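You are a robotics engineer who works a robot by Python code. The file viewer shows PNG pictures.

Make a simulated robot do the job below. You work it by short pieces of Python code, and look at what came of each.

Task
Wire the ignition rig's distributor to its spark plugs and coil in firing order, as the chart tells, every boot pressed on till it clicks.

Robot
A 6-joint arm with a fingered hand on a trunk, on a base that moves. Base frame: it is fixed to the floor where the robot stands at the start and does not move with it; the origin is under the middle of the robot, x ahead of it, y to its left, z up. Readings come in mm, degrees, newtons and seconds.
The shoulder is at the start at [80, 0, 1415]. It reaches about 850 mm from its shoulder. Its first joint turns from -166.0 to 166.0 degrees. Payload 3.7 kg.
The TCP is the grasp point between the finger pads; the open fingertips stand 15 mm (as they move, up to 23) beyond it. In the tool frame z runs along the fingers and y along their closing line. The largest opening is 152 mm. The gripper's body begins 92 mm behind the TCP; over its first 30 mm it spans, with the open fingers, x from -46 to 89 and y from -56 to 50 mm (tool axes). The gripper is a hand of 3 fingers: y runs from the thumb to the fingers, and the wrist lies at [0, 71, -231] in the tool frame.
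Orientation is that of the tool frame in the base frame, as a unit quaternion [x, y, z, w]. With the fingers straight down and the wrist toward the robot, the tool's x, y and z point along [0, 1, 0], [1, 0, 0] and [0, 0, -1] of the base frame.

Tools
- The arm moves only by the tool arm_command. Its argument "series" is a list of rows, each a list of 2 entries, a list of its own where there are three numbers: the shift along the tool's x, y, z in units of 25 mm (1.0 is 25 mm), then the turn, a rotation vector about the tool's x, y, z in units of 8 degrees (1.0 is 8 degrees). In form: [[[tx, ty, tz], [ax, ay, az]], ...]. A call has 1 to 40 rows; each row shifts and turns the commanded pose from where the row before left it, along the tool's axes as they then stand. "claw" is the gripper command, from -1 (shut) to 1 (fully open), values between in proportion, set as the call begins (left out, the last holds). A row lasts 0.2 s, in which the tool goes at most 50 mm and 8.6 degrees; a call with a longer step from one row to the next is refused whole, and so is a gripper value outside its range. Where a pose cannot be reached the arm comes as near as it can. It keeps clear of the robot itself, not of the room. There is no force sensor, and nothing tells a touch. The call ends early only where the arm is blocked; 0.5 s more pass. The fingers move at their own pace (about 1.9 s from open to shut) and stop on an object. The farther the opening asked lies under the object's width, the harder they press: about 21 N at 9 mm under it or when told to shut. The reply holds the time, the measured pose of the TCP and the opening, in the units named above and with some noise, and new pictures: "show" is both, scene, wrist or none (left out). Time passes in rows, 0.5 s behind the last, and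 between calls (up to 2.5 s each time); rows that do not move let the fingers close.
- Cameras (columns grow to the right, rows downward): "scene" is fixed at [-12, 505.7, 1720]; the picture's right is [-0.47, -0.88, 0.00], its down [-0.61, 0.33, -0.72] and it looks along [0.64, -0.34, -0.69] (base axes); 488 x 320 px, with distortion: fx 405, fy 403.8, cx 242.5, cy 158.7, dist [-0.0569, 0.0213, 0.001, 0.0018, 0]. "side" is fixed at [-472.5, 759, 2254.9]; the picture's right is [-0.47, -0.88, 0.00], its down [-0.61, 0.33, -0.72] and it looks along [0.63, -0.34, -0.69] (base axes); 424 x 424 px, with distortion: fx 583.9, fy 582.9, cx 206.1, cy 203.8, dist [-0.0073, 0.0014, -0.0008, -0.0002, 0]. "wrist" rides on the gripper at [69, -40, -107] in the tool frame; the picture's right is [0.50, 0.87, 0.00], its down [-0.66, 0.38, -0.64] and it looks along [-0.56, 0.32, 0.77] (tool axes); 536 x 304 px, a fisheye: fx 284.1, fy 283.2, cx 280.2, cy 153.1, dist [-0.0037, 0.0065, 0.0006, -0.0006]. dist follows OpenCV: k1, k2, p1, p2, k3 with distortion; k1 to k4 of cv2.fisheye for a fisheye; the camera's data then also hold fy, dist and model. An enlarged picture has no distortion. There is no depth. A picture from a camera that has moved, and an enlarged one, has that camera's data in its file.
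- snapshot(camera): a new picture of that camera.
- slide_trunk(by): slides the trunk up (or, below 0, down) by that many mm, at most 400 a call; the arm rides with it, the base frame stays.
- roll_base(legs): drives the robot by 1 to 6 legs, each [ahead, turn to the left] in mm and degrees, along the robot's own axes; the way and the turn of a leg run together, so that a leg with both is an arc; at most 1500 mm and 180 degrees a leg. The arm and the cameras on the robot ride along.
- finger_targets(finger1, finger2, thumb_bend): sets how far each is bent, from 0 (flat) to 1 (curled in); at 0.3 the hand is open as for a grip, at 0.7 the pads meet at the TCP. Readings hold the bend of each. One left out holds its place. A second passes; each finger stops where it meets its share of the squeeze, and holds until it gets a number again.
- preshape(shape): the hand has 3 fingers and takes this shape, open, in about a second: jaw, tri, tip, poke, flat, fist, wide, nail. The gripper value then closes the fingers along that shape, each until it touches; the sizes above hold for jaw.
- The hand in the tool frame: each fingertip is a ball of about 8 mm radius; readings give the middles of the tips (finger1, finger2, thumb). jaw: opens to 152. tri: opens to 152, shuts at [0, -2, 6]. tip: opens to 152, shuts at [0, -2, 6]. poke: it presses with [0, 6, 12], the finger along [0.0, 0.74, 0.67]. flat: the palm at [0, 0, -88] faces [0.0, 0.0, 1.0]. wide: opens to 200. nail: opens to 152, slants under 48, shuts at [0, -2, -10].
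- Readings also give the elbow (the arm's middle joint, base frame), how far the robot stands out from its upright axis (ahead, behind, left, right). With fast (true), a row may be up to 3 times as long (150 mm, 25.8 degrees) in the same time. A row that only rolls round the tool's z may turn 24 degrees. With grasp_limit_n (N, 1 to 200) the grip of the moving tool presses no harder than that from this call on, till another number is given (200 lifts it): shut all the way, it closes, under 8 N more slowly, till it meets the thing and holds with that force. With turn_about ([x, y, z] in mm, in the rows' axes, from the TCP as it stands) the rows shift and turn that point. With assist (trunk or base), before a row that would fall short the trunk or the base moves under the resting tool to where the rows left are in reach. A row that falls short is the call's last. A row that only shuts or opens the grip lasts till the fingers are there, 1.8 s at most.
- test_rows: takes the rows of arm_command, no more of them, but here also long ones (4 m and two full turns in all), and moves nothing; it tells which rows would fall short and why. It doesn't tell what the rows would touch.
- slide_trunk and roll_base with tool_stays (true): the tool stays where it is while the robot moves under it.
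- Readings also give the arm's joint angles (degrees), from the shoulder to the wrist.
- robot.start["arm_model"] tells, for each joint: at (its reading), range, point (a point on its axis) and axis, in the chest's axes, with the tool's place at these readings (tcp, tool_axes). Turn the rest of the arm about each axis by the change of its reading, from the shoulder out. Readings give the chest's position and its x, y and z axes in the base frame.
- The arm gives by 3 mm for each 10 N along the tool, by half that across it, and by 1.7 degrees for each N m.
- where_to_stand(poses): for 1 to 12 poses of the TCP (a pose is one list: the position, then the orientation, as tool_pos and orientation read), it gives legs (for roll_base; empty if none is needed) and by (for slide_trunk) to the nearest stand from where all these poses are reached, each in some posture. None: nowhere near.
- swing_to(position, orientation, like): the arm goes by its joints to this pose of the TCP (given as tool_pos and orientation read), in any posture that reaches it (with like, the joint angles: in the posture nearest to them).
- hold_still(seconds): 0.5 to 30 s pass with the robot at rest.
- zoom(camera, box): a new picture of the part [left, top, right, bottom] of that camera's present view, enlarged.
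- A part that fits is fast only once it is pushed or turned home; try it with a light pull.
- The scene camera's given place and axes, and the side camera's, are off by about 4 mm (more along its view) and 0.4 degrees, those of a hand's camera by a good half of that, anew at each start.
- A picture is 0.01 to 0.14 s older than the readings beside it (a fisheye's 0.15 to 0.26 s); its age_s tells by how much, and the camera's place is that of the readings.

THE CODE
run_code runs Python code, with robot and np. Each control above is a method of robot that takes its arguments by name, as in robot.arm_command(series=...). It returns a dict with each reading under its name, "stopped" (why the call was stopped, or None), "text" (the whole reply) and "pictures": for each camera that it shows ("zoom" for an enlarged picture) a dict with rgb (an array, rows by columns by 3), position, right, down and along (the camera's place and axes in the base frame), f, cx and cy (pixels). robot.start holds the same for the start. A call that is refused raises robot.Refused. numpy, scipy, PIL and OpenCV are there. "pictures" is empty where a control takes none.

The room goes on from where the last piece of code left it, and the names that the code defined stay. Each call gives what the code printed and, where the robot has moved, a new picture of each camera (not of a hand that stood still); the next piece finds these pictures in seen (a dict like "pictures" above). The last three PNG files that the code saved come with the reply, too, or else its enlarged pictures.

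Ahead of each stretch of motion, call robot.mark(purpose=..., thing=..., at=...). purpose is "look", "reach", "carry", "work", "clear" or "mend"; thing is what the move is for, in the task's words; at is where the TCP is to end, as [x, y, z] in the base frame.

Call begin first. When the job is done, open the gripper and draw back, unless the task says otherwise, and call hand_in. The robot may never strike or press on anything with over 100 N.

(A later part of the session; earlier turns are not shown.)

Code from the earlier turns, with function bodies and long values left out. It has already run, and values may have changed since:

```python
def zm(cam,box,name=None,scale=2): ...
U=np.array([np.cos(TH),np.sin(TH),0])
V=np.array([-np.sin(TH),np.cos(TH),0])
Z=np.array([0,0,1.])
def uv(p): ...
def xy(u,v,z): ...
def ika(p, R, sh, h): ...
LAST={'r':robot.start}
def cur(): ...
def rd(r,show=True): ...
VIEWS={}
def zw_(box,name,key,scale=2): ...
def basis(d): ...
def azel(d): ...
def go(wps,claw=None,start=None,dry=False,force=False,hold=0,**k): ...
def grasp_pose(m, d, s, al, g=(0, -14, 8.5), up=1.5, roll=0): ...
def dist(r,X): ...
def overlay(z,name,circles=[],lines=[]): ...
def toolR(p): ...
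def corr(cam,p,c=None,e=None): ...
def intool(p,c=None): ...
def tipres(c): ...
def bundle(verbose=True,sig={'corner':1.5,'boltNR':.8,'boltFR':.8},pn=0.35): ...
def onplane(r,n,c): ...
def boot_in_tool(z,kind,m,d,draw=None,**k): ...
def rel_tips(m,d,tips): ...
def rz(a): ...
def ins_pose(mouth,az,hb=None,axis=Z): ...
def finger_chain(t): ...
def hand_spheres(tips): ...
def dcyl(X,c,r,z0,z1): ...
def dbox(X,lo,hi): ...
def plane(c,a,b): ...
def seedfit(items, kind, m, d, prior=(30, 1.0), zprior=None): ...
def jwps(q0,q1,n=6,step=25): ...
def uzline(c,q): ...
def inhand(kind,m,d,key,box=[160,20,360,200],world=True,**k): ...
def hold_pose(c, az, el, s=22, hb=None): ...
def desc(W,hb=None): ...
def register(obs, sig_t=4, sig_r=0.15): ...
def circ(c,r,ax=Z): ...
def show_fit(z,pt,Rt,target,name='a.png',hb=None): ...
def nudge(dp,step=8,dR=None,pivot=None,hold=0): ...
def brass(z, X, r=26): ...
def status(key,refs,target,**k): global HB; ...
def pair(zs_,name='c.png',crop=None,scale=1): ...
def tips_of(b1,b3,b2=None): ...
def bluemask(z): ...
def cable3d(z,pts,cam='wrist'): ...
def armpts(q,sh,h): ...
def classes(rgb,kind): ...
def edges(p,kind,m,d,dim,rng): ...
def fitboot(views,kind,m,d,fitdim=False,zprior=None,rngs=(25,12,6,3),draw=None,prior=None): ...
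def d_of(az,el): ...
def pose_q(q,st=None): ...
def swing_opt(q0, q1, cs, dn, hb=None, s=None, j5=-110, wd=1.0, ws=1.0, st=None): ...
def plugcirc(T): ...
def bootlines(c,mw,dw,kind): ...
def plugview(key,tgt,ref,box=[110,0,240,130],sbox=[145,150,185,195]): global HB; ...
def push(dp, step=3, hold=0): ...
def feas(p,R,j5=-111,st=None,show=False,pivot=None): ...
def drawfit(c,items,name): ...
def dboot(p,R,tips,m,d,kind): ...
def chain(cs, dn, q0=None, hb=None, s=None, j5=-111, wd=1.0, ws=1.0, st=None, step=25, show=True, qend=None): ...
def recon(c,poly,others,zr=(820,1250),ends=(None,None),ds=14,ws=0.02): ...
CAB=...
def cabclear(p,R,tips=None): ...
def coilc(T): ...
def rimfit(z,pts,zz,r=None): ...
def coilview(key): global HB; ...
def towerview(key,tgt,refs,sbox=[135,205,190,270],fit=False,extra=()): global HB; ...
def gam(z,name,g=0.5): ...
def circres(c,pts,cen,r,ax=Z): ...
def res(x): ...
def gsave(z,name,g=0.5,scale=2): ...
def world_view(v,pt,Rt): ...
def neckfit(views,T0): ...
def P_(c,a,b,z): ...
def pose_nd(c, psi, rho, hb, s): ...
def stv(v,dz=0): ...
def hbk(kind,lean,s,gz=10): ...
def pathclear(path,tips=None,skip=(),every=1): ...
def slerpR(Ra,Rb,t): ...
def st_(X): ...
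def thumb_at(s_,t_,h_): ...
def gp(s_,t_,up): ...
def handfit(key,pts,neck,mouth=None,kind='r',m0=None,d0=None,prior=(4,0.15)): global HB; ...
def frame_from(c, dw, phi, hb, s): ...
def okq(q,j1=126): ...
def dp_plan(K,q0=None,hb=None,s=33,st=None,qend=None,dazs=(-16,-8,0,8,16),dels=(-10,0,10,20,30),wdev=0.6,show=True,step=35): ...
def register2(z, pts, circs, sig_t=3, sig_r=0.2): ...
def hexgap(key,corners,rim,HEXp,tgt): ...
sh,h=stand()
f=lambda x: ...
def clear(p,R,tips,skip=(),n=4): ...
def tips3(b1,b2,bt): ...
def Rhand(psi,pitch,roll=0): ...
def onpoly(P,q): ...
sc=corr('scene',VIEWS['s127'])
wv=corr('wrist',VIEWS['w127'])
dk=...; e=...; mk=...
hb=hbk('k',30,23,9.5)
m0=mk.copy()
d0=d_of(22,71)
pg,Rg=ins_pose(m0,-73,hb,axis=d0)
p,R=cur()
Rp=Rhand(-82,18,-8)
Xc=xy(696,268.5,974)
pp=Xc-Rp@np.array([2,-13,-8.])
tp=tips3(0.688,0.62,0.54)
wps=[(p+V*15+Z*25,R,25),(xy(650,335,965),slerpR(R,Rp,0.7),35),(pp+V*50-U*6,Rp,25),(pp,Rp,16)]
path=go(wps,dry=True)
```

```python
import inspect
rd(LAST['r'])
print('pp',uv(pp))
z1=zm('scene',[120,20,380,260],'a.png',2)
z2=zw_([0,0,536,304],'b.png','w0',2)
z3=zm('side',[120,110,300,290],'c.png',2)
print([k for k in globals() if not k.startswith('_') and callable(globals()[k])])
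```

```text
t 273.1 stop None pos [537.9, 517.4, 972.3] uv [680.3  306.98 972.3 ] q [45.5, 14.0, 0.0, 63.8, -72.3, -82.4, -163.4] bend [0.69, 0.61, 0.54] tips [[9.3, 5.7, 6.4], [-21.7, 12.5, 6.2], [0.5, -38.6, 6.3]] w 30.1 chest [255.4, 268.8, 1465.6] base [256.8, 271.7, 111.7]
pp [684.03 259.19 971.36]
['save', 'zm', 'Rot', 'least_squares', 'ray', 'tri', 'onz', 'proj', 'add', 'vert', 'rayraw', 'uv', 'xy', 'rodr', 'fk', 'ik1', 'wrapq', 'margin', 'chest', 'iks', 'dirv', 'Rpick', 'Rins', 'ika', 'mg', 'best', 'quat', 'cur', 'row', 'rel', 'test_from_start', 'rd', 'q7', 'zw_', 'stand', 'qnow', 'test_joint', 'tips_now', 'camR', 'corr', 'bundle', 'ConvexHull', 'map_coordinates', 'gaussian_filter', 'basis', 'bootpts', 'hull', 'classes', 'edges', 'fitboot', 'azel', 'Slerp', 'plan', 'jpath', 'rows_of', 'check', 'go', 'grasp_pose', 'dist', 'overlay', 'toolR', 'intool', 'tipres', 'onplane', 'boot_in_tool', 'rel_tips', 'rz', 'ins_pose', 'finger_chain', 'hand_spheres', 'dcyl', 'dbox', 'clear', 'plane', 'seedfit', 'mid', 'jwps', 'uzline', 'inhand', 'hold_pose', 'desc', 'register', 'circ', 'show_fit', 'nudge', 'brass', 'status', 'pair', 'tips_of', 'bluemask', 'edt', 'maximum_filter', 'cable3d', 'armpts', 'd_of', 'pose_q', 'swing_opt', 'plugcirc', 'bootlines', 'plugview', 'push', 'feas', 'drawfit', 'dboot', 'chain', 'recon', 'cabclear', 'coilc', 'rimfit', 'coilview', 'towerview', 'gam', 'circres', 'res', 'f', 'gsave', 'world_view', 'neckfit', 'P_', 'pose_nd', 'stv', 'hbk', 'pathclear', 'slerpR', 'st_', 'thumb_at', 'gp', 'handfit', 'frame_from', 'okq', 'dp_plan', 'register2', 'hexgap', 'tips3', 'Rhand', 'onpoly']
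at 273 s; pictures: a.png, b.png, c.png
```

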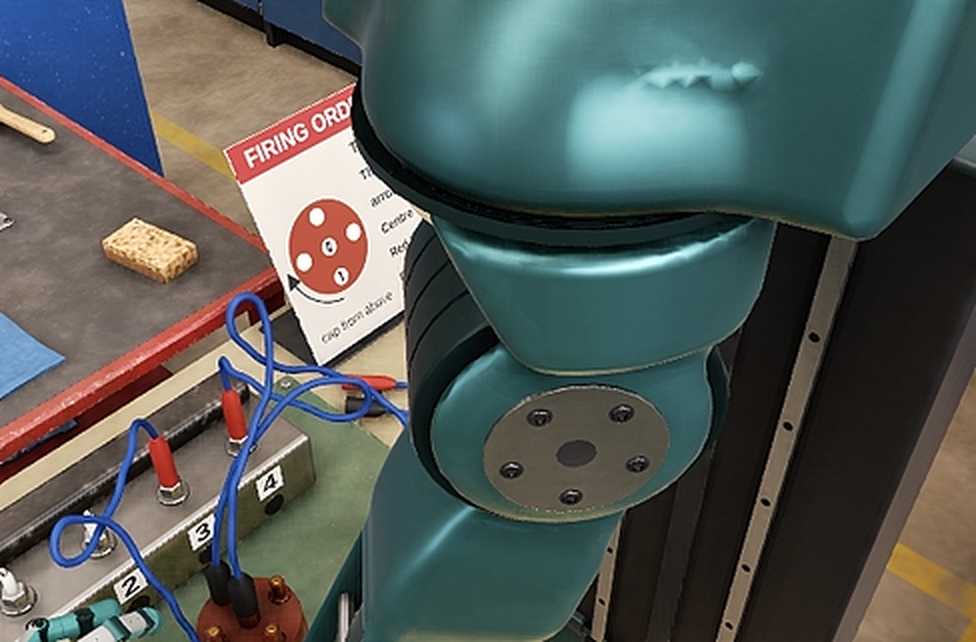

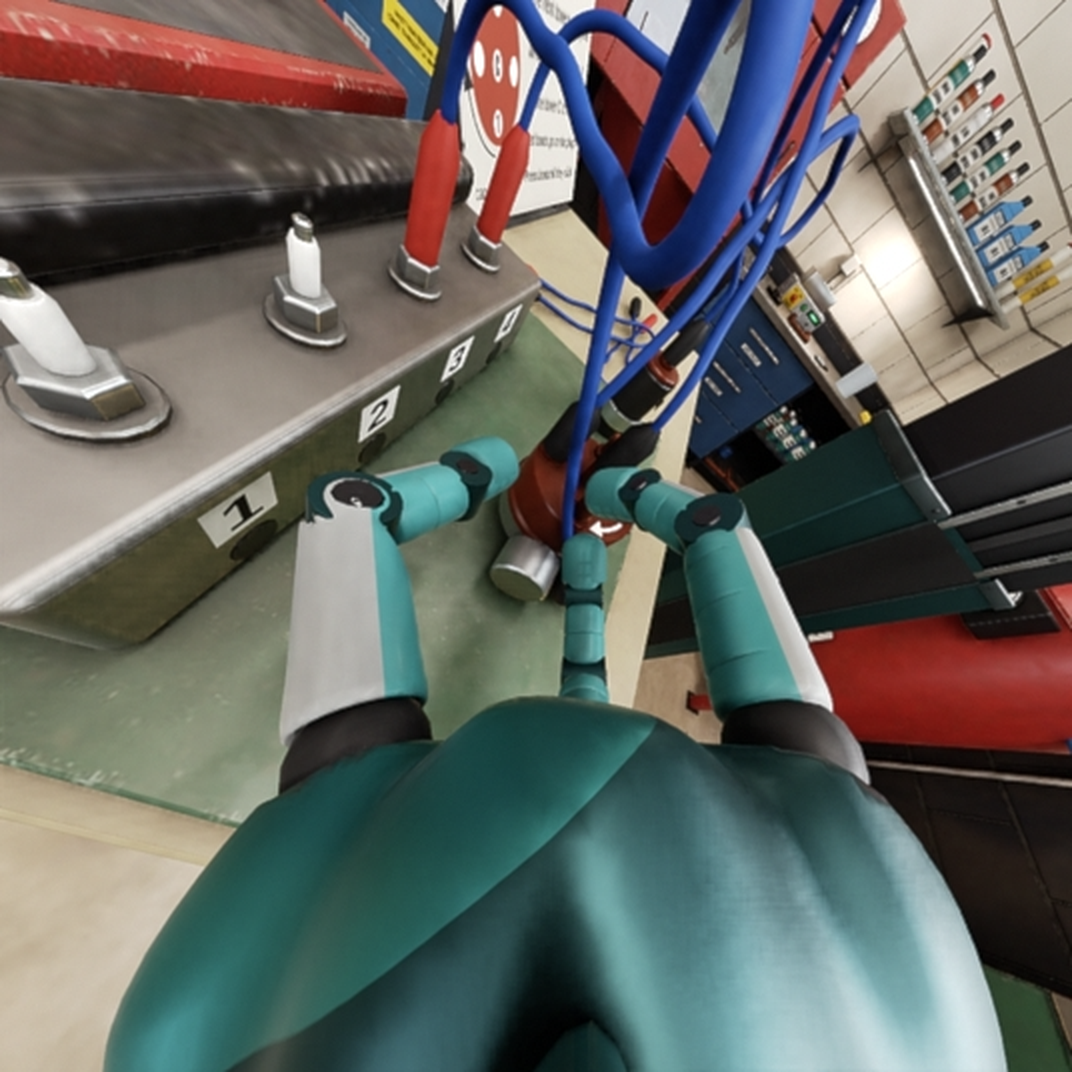

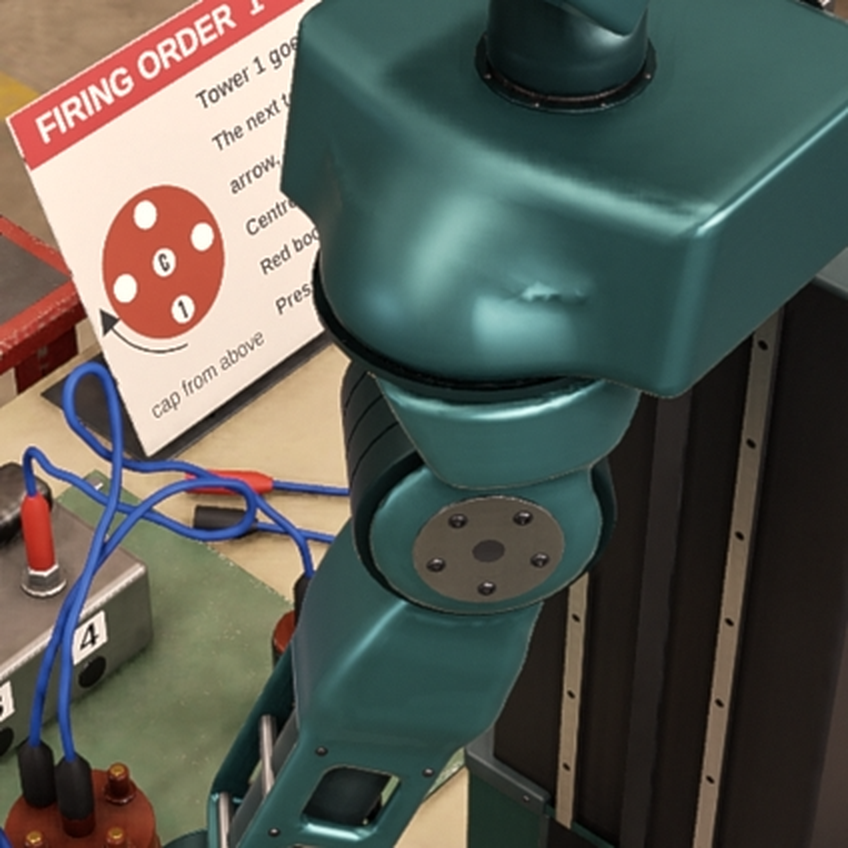

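```python
z1=zm('scene',[80,170,240,320],'a.png',2)
z3=zm('side',[30,200,200,370],'c.png',2)
```

```text
at 273 s; pictures: a.png, c.png
```

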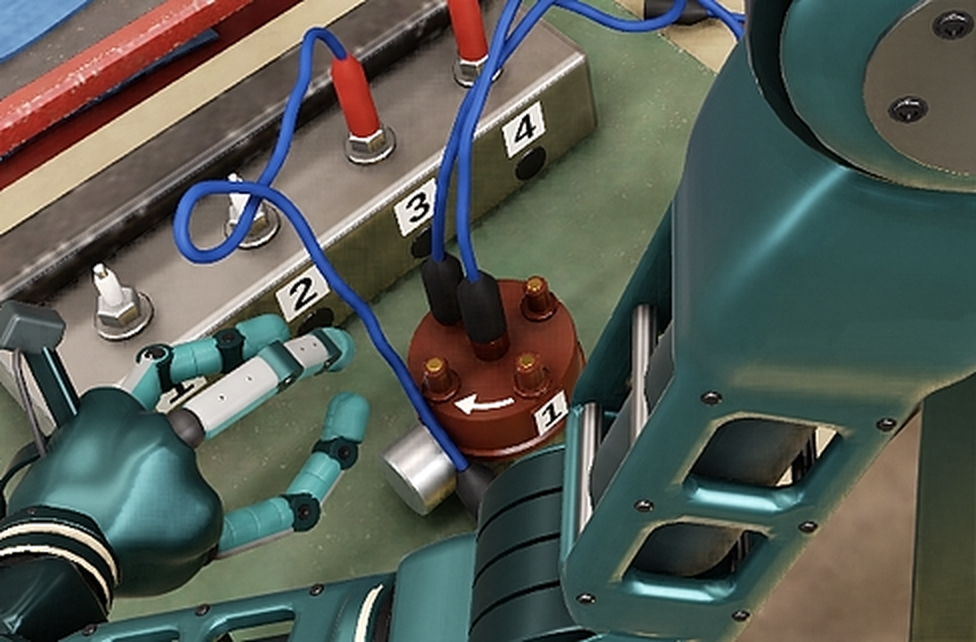

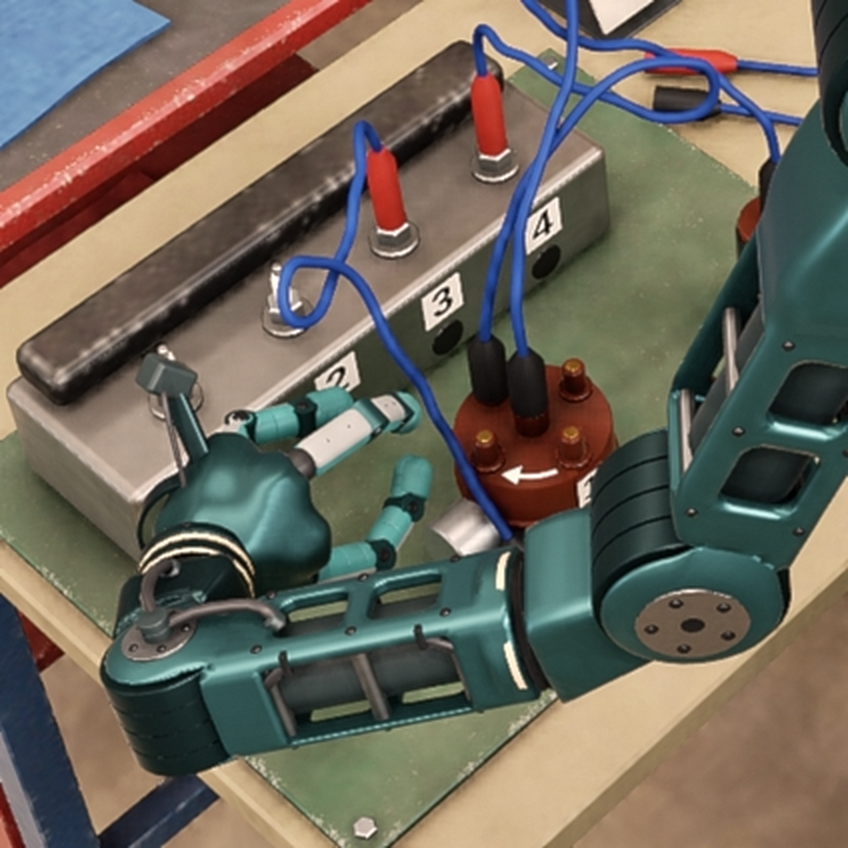

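```python
path=go([(pp,Rp,16)],dry=True)
print(pathclear(path))
C=np.array(CAB['d']); print(C.shape)
T=(C-pp)@Rp
i=np.argsort(np.abs(T[:,0]))[:6]; print(T[np.abs(T[:,0])<40].round(1))
robot.mark(purpose='mend',thing="lead 3's black boot, by its cable",at=pp.round().tolist())
if go([(pp,Rp,16)]):
    z2=zw_([180,40,400,260],'b.png','w1',2)
    z3=zm('side',[70,220,190,340],'c.png',2)
    z1=zm('scene',[100,200,200,300],'a.png',2)
```

```text
rows 3 nan 0 min [  46.    8.   64.  -73.  -82. -167.] max [  52.   14.   71.  -72.  -77. -163.] end [  52.    8.   71.  -73.  -77. -167.] maxstep 3.0
[('T3', (5.9, 3)), ('cab_d', (6, 3)), ('TC', (17.1, 3)), ('cab_b', (22, 3)), ('cab_e', (25, 3)), ('T4', (26.0, 3)), ('cap', (26.3, 3))]
(79, 3)
[[ 36.1 -25.6 -19.6]
 [ 30.6 -24.2 -18. ]
 [ 25.4 -22.3 -16.6]
 [ 19.9 -20.7 -15. ]
 [ 14.1 -19.5 -12.8]
 [  8.4 -18.2 -10.2]
 [  2.8 -16.8  -7.3]
 [ -2.9 -15.4  -4.7]
 [ -8.8 -14.   -2.5]
 [-14.4 -12.3  -1. ]
 [-19.7 -10.2   0. ]
 [-24.9  -8.    1. ]
 [-29.8  -5.4   1.8]
 [-34.7  -2.8   2.7]
 [-39.9  -0.5   4. ]]
rows 3 nan 0 min [  46.    8.   64.  -73.  -82. -167.] max [  52.   14.   71.  -72.  -77. -163.] end [  52.    8.   71.  -73.  -77. -167.] maxstep 3.0
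t 274.1 stop None pos [555.8, 476.4, 970.7] uv [683.4  262.35 970.7 ] q [51.2, 8.7, 0.0, 70.9, -72.7, -77.7, -167.3] bend [0.69, 0.61, 0.54] tips [[9.3, 5.7, 6.4], [-21.7, 12.5, 6.2], [0.5, -38.6, 6.3]] w 30.1 chest [255.4, 268.4, 1465.6] base [256.8, 271.7, 111.7]
   err uv [-0.62, 3.16, -0.66] rot(tool) [0.03, -0.01, -0.11]
at 274 s; pictures: scene, wrist, side, b.png, c.png, a.png
```

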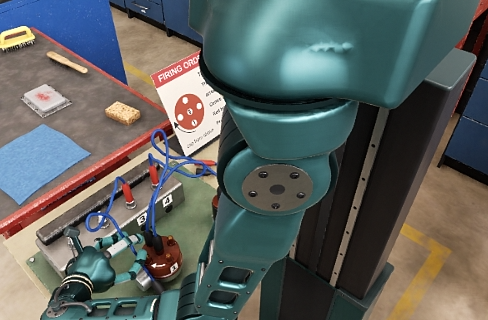

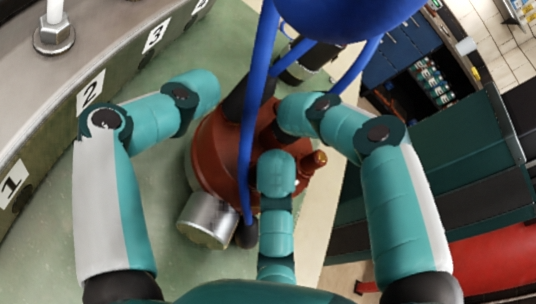

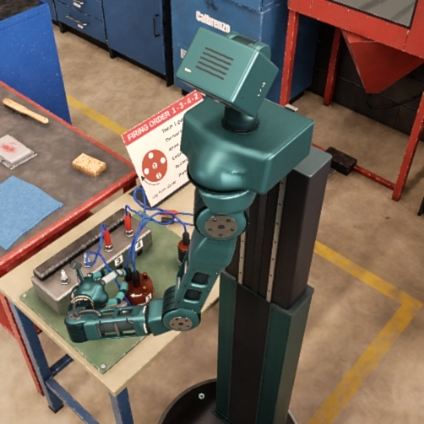

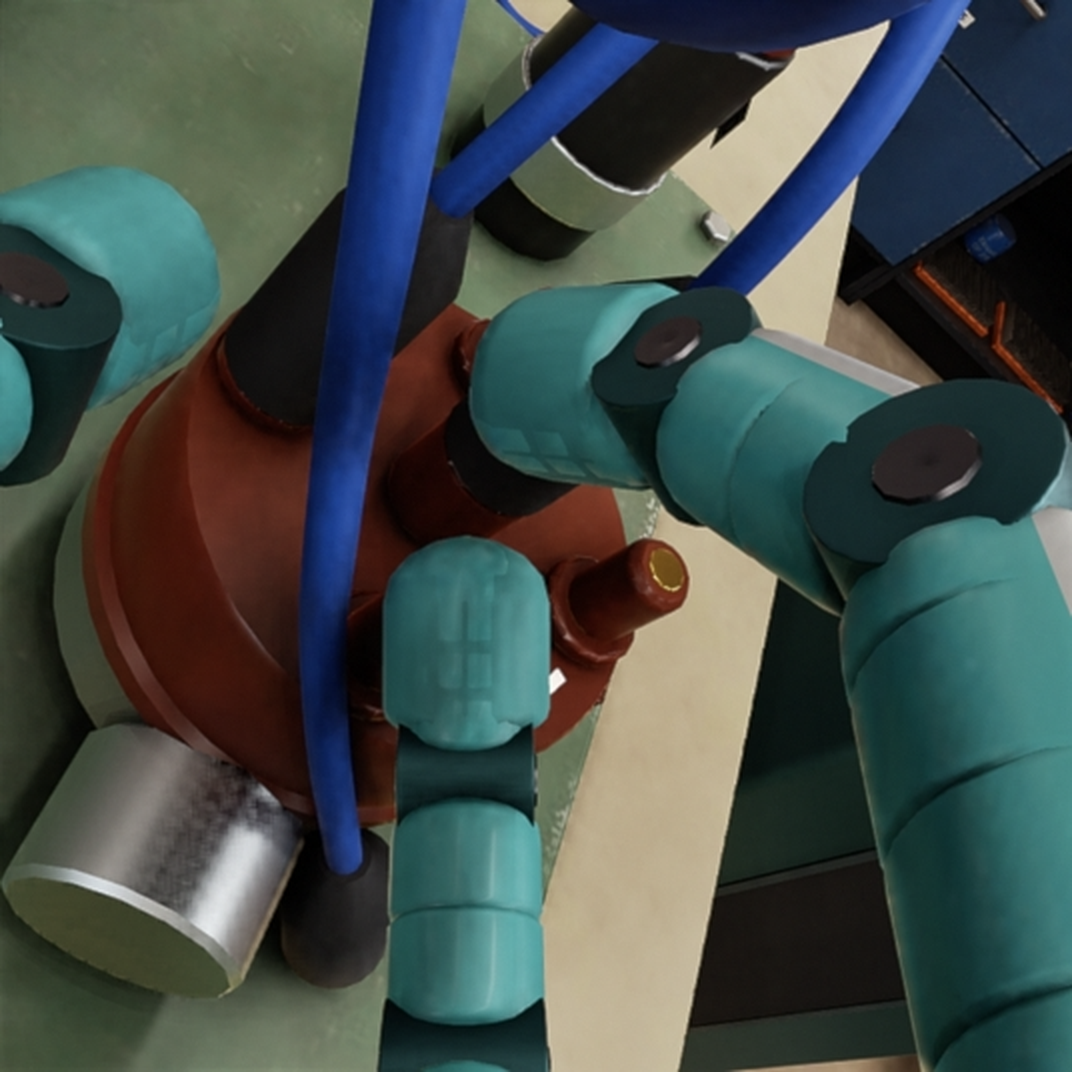

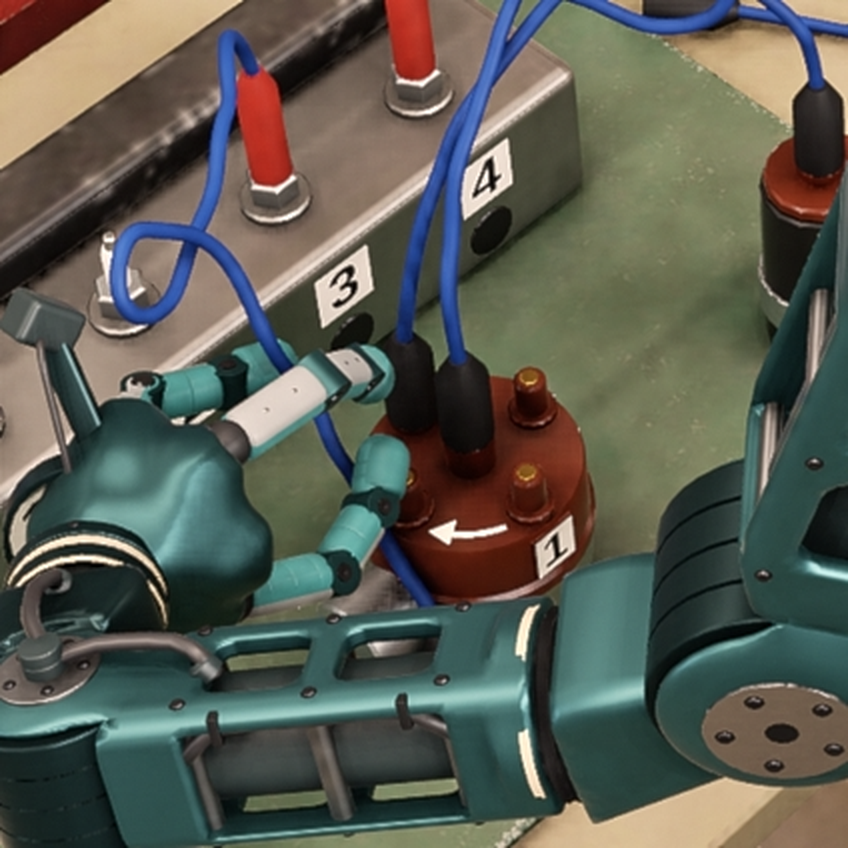

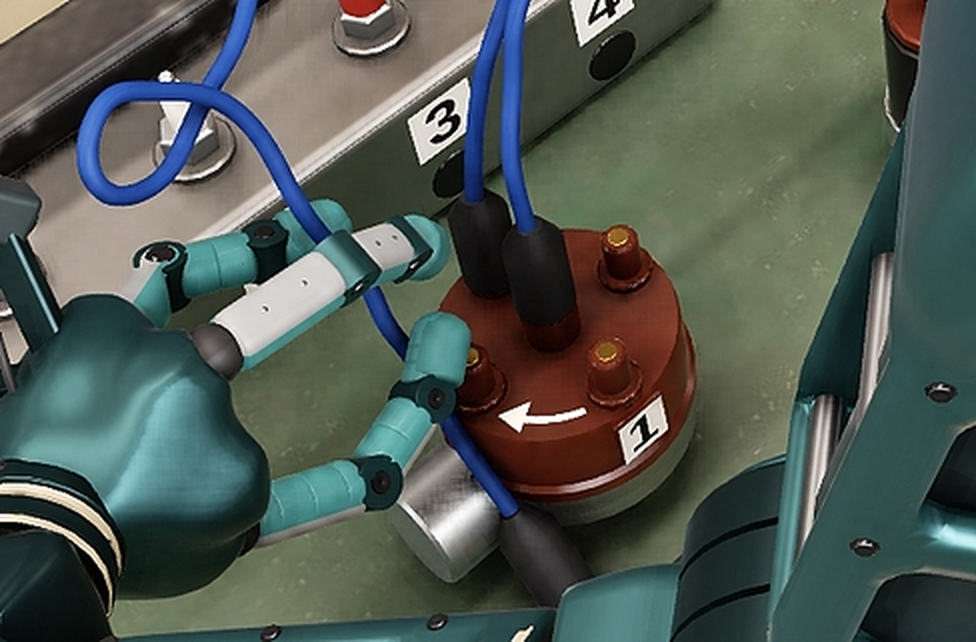

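```python
r=rd(robot.finger_targets(thumb_bend=0.685))
z2=zw_([180,40,400,260],'b.png','w1',2)
z3=zm('side',[70,220,190,340],'c.png',2)
z1=zm('scene',[100,200,200,300],'a.png',2)
```

```text
t 275.3 stop None pos [555.5, 476.1, 970.5] uv [683.02 262.17 970.5 ] q [51.2, 8.5, 0.0, 71.0, -72.8, -77.7, -167.3] bend [0.69, 0.61, 0.68] tips [[9.3, 5.7, 6.4], [-21.7, 12.5, 6.2], [0.6, -12.7, 5.9]] w 5.0 chest [255.6, 268.7, 1465.6] base [256.8, 271.7, 111.7]
at 275 s; pictures: scene, wrist, side, b.png, c.png, a.png
```

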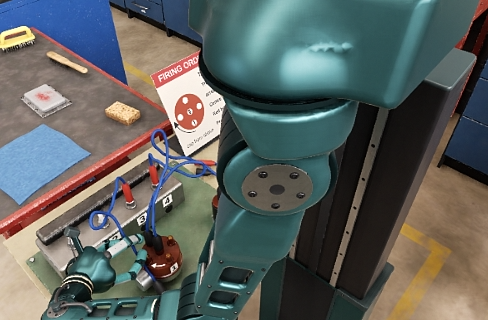

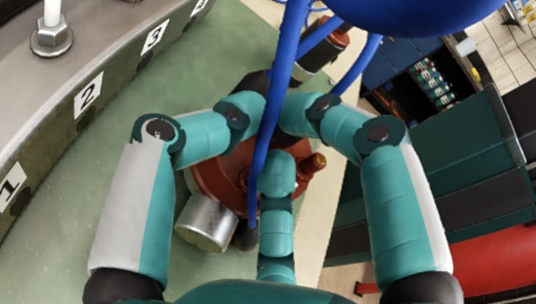

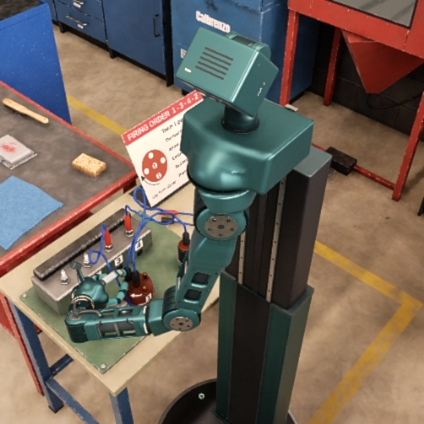

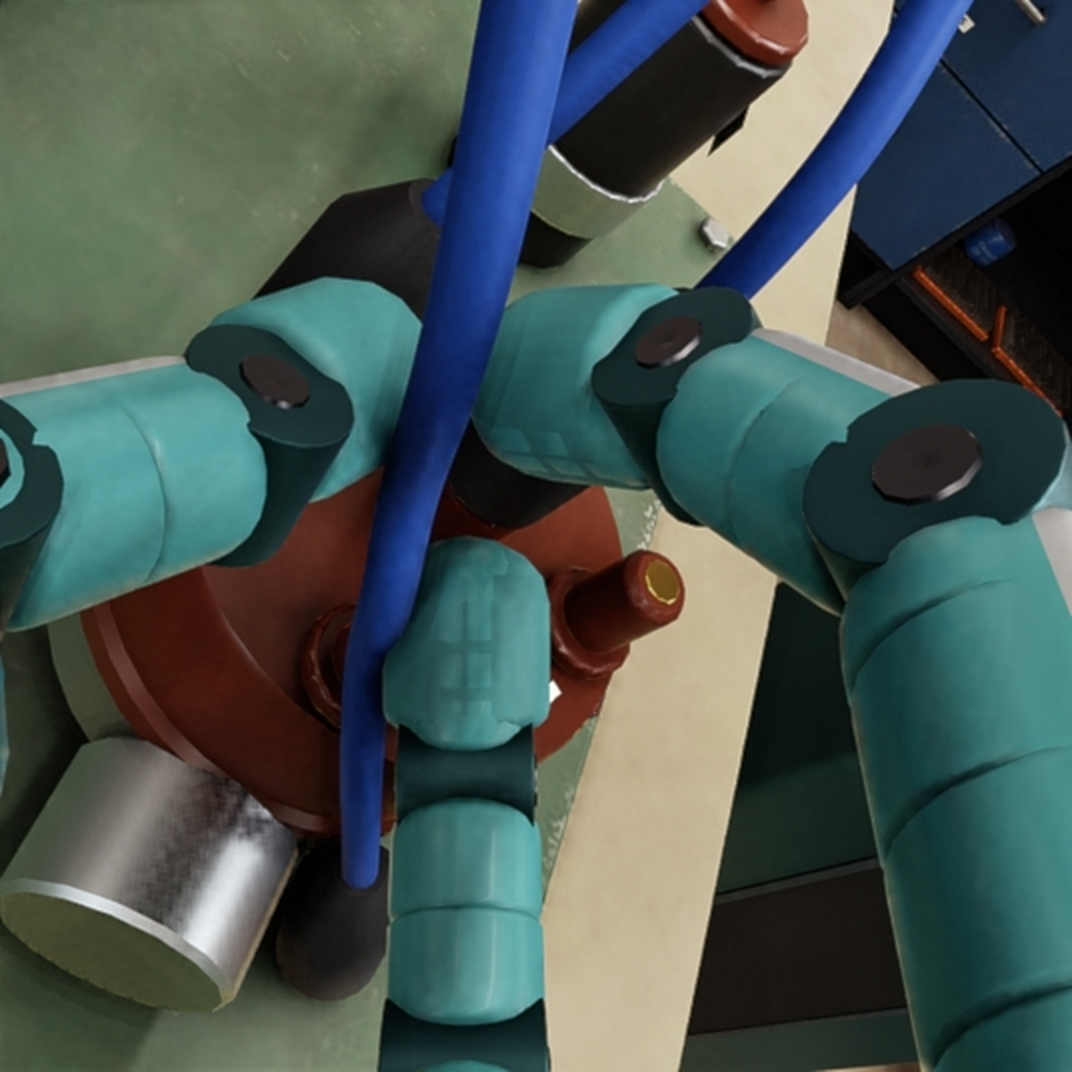

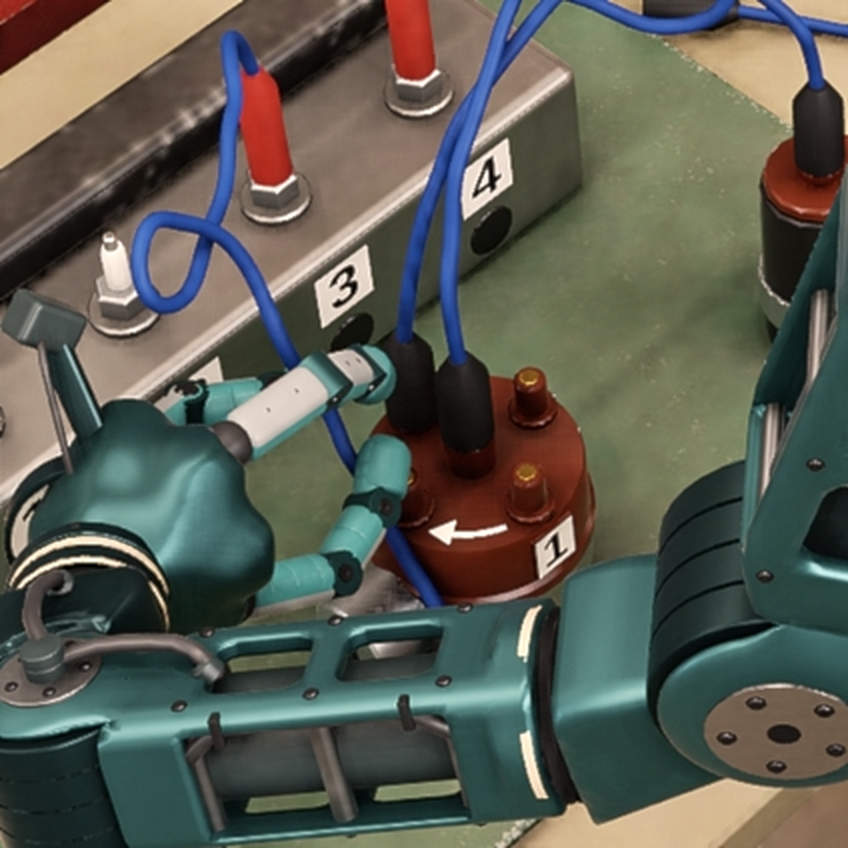

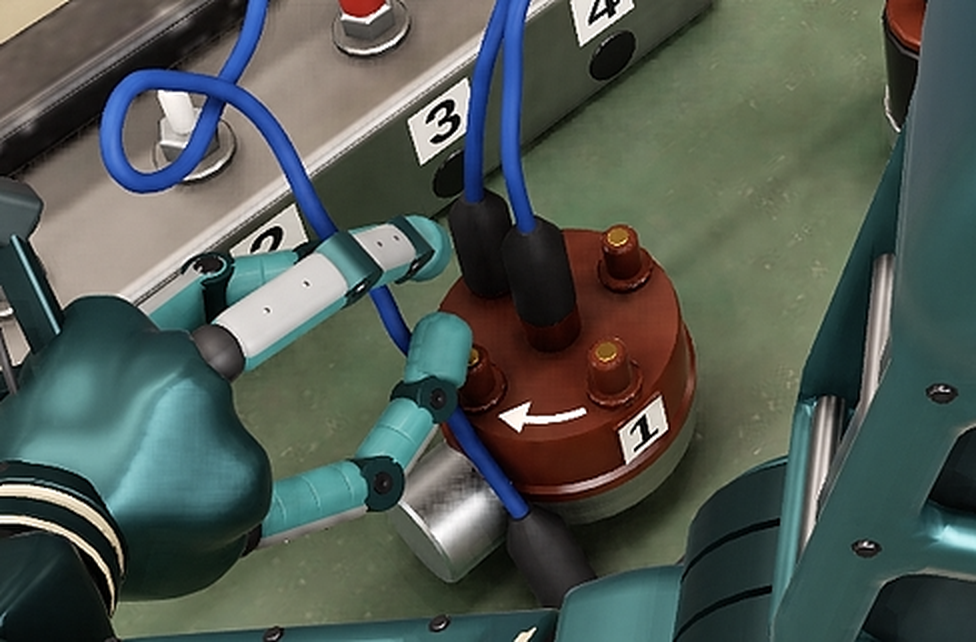

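```python
ey=np.array([0,-3,-8.])
def eyp(u,v,z,R): return (xy(u,v,z)-R@ey,R)
p,R=cur(); print('eye',uv(p+R@ey),'cam',uv(p+R@np.array([76,-44,-115.])))
for nm,a in zip('xyz',R.T): print(nm,uv(a).round(2))
R1=Rhand(-78,20,-10); R2=Rhand(-72,26,-16); R3=Rhand(-70,28,-18)
w=[eyp(655,276,972,Rp)+(16,),eyp(622,276,955,R1)+(16,),eyp(606,270,915,R2)+(12,)]
path=go(w,dry=True)
print(pathclear(path))
for p_,R_ in path: print(uv(p_),clear(p_,R_,LAST['r']['fingertips']))
for nm,a in zip('xyz',R3.T): print(nm,uv(a).round(2))
```

```text
eye [684.88 270.25 972.57] cam [ 724.46  356.9  1071.73]
x [ 0.18 -0.28  0.94]
y [-0.97 -0.18  0.13]
z [ 0.13 -0.94 -0.31]
rows 8 nan 0 min [  42.   -8.   71.  -73.  -82. -169.] max [  51.    9.   85.  -63.  -73. -166.] end [  42.   -8.   85.  -63.  -73. -169.] maxstep 3.0
[('cab_d', (-9, 0)), ('cap', (5.6, 7)), ('T3', (5.7, 0)), ('TC', (17.7, 1)), ('T1', (19.6, 8)), ('T4', (22.8, 0)), ('cab_b', (23, 1))]
[683.02 262.17 970.5 ] {'T3': 5.7, 'TC': 18.8, 'T4': 22.8, 'cap': 26.1}
[667.66 265.09 970.1 ] {'T3': 8.5, 'TC': 17.7, 'cap': 26.7, 'T4': 28.4}
[652.71 267.22 967.85] {'T3': 16.1, 'TC': 21.3, 'cap': 26.2, 'T1': 32.6}
[638.5  267.89 962.18] {'T3': 17.7, 'cap': 24.8, 'TC': 27.1, 'T1': 31.1}
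[626.4  267.59 954.2 ] {'T3': 15.2, 'cap': 23.4, 'TC': 31.6, 'T1': 32.7}
[618.5 266.6 944.7] {'T3': 15.6, 'cap': 21.5, 'T1': 27.3, 'TC': 35.3}
[613.73 265.12 934.05] {'cap': 12.2, 'T3': 18.0, 'T1': 23.1, 'TC': 37.6}
[609.66 263.52 923.14] {'cap': 5.6, 'T3': 18.7, 'T1': 22.2, 'vac': 37.1}
[605.59 261.93 912.24] {'cap': 6.0, 'T1': 19.6, 'T3': 21.7, 'vac': 29.6}
x [ 0.44 -0.31  0.84]
y [-0.84 -0.46  0.27]
z [ 0.3  -0.83 -0.47]
at 275 s; pictures: scene, wrist, side
```

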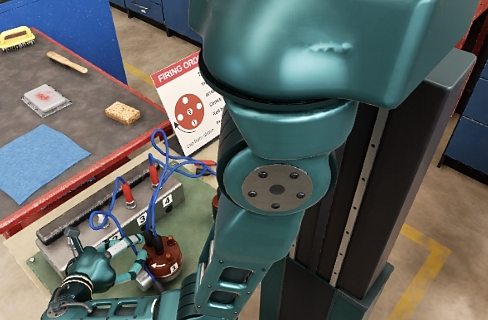

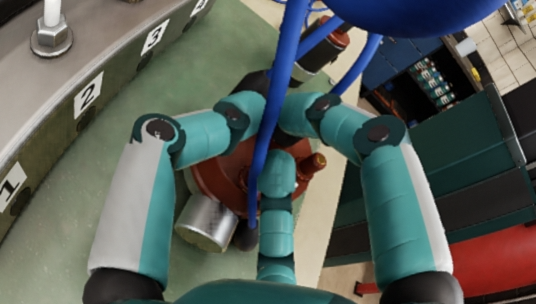

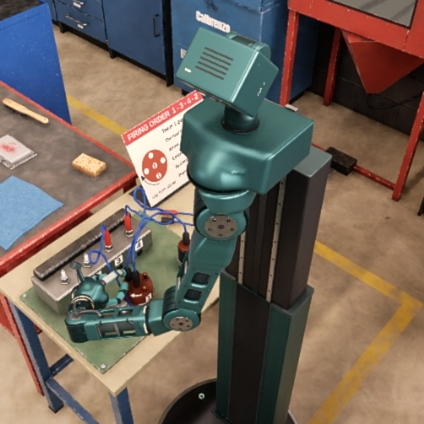

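```python
R2=Rhand(-75,23,-13)
w=[eyp(655,277,972,Rp)+(16,),eyp(622,277,955,R1)+(16,),eyp(609,274,932,R2)+(12,)]
path=go(w,dry=True); print(pathclear(path))
robot.mark(purpose='mend',thing="lead 3's black boot, by its cable",at=w[-1][0].round().tolist())
if go(w):
    z2=zw_([180,60,400,280],'b.png','w1',2)
    z3=zm('side',[70,230,200,360],'c.png',2)
    z1=zm('scene',[100,210,210,320],'a.png',2)
```

```text
rows 7 nan 0 min [  41.   -5.   71.  -73.  -82. -167.] max [  51.    9.   83.  -66.  -78. -166.] end [  41.   -5.   83.  -66.  -78. -166.] maxstep 3.0
[('cab_d', (-9, 0)), ('T3', (5.7, 0)), ('cap', (11.3, 7)), ('TC', (18.1, 1)), ('T4', (22.8, 0)), ('cab_b', (24, 0)), ('T1', (25.5, 7))]
rows 7 nan 0 min [  41.   -5.   71.  -73.  -82. -167.] max [  51.    9.   83.  -66.  -78. -166.] end [  41.   -5.   83.  -66.  -78. -166.] maxstep 3.0
t 277.2 stop None pos [484.0, 455.1, 931.4] uv [608.62 266.37 931.4 ] q [40.4, -4.7, 0.0, 82.8, -65.9, -78.5, -166.7] bend [0.69, 0.61, 0.68] tips [[9.3, 5.7, 6.4], [-21.7, 12.5, 6.2], [0.6, -12.7, 5.9]] w 5.0 chest [256.4, 268.8, 1465.8] base [256.8, 271.7, 111.7]
   err uv [0.47, 0.5, 1.9] rot(tool) [-0.2, 0.13, -0.29]
at 277 s; pictures: scene, wrist, side, b.png, c.png, a.png
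```

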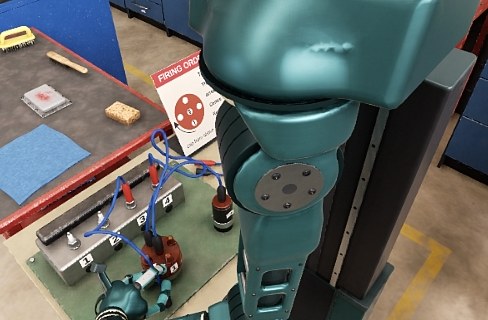

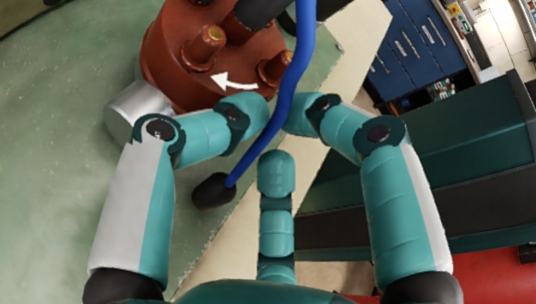

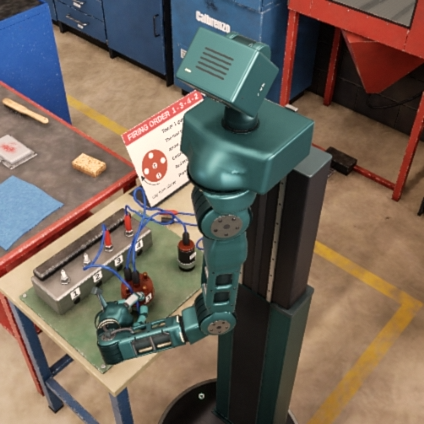

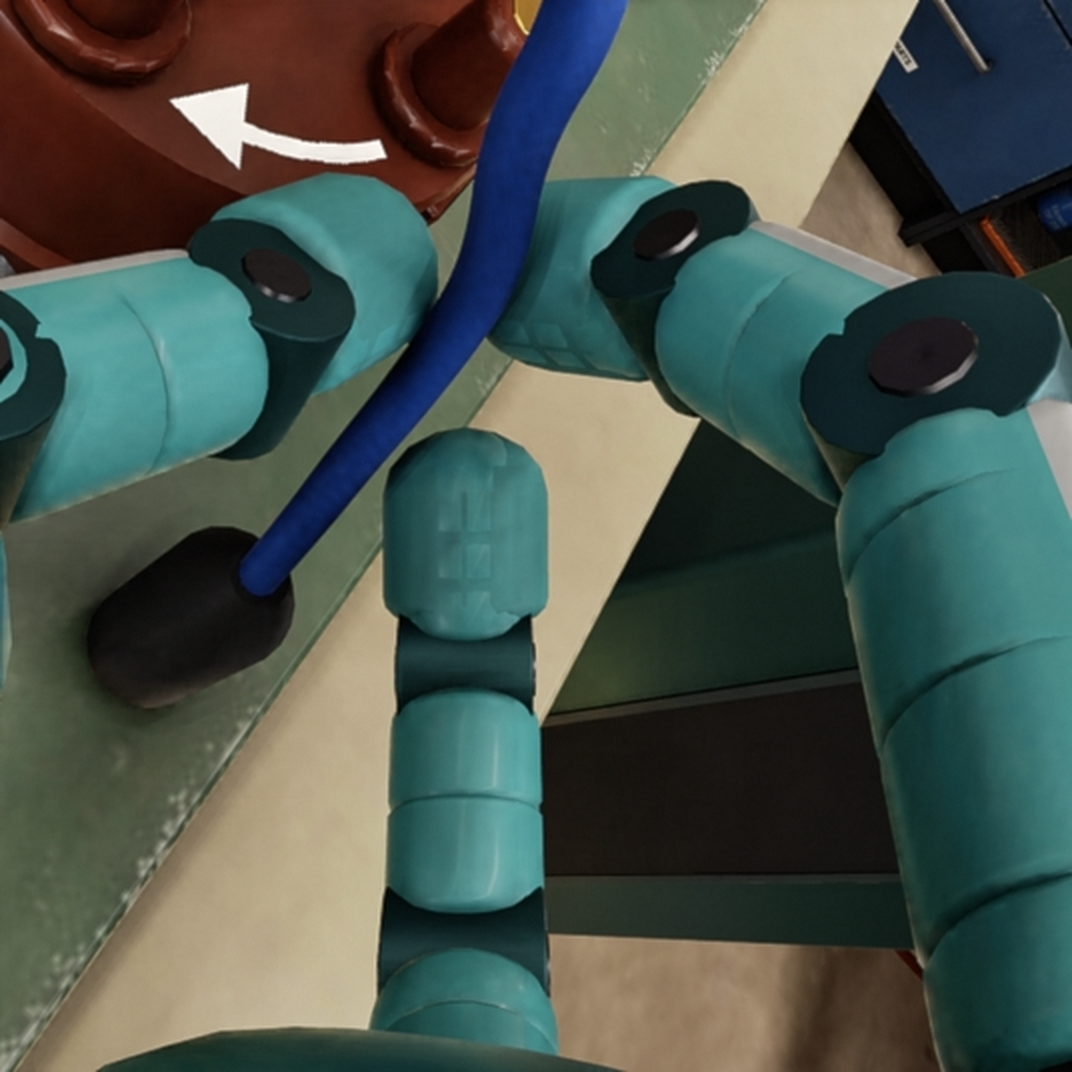

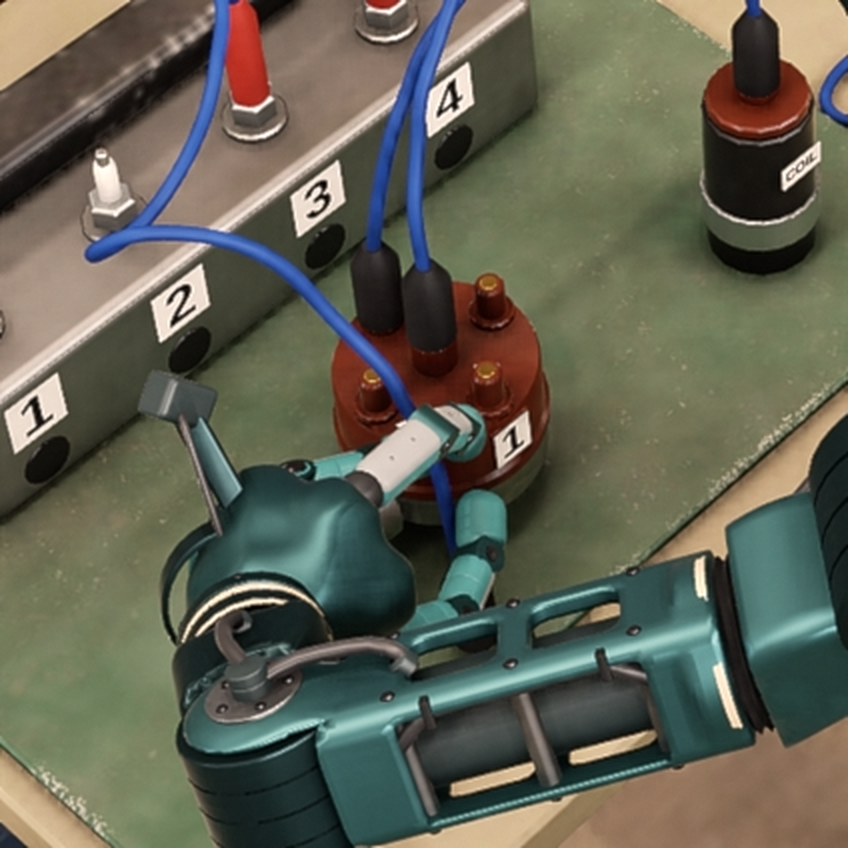

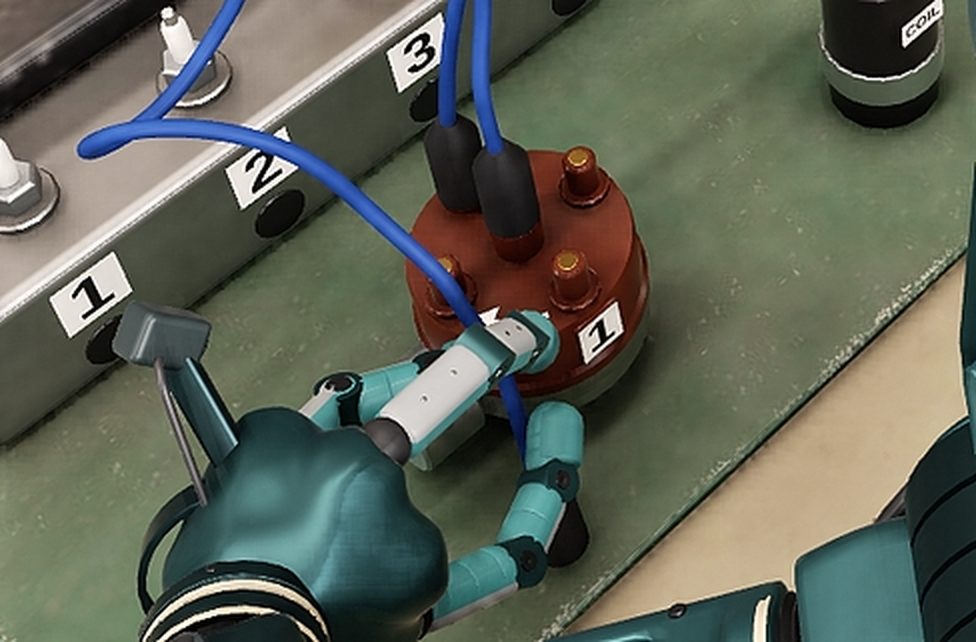

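```python
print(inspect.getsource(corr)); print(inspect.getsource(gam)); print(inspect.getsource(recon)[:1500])
p,R=cur()
vw=world_view(z2,p,R)
vs=corr(z1,'scene') if 'cam' in inspect.getsource(corr) or True else None
```

```text
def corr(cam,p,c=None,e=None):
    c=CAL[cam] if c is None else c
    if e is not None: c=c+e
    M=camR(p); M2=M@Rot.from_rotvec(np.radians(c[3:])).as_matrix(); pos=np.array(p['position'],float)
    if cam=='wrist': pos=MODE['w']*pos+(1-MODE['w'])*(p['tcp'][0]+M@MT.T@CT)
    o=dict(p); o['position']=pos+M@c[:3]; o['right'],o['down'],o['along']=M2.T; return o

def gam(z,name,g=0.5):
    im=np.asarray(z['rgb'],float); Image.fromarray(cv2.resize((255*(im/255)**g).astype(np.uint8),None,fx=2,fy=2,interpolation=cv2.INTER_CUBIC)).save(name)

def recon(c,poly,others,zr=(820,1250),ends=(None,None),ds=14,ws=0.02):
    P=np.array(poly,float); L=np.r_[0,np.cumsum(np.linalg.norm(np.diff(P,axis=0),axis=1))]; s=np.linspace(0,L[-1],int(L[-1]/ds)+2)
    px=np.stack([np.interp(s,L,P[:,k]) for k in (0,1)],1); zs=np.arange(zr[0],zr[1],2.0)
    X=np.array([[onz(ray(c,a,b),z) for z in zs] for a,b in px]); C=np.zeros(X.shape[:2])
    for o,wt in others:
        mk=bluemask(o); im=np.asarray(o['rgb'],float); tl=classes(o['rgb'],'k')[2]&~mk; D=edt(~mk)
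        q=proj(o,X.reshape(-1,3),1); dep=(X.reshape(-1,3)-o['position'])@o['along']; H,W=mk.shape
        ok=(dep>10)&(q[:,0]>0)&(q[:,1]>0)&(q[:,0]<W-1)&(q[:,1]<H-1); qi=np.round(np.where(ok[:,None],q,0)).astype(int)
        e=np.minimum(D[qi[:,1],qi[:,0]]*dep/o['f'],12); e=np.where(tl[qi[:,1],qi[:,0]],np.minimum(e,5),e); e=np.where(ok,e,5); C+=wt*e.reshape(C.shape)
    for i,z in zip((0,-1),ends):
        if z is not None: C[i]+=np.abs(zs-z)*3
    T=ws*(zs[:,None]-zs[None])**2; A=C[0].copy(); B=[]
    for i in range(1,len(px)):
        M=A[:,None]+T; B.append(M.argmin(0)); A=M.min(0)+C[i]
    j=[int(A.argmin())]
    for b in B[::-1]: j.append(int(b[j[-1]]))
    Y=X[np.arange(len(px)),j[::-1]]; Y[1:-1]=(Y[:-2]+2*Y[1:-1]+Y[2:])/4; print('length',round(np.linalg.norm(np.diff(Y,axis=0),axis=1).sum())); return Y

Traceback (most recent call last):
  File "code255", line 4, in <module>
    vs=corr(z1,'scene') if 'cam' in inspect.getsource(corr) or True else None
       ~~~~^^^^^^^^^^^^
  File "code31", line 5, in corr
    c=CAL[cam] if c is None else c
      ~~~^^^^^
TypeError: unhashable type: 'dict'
at 277 s; pictures: none, as the robot has not moved
```

```python
p,R=cur(); vw=world_view(z2,p,R); vs=corr('scene',z1); vd=corr('side',z3)
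m,d,e=seedfit([(vw,[(88,640),(100,680),(150,708),(200,690),(270,650),(294,610),(110,600),(190,540),(225,526)],(262,583),None),(vs,[(589,540),(578,508),(566,567),(550,562)],None,None)],'k',xy(590,275,828),xy(0,0,1)-xy(0,0,0),prior=(30,1.0))
print(uv(m),uv(d).round(2),azel(d),e,'neck',uv(m+d*46.5),'tool m',((m-p)@R).round(1),'neck',((m+d*46.5-p)@R).round(1),'d',(d@R).round(2))
drawfit(vw,[('k',m,d)],'b.png'); drawfit(vs,[('k',m,d)],'a.png'); drawfit(vd,[('k',m,d)],'c.png')
```

```text
[589.68 271.76 829.11] [0.12 0.04 0.99] (20.3, 82.7) 1.49 neck [595.2  273.8  875.24] tool m [-99.4  -6.2  30.4] neck [-56.9  -2.1  12. ] d [ 0.91  0.09 -0.4 ]
at 277 s; pictures: b.png, a.png, c.png
```

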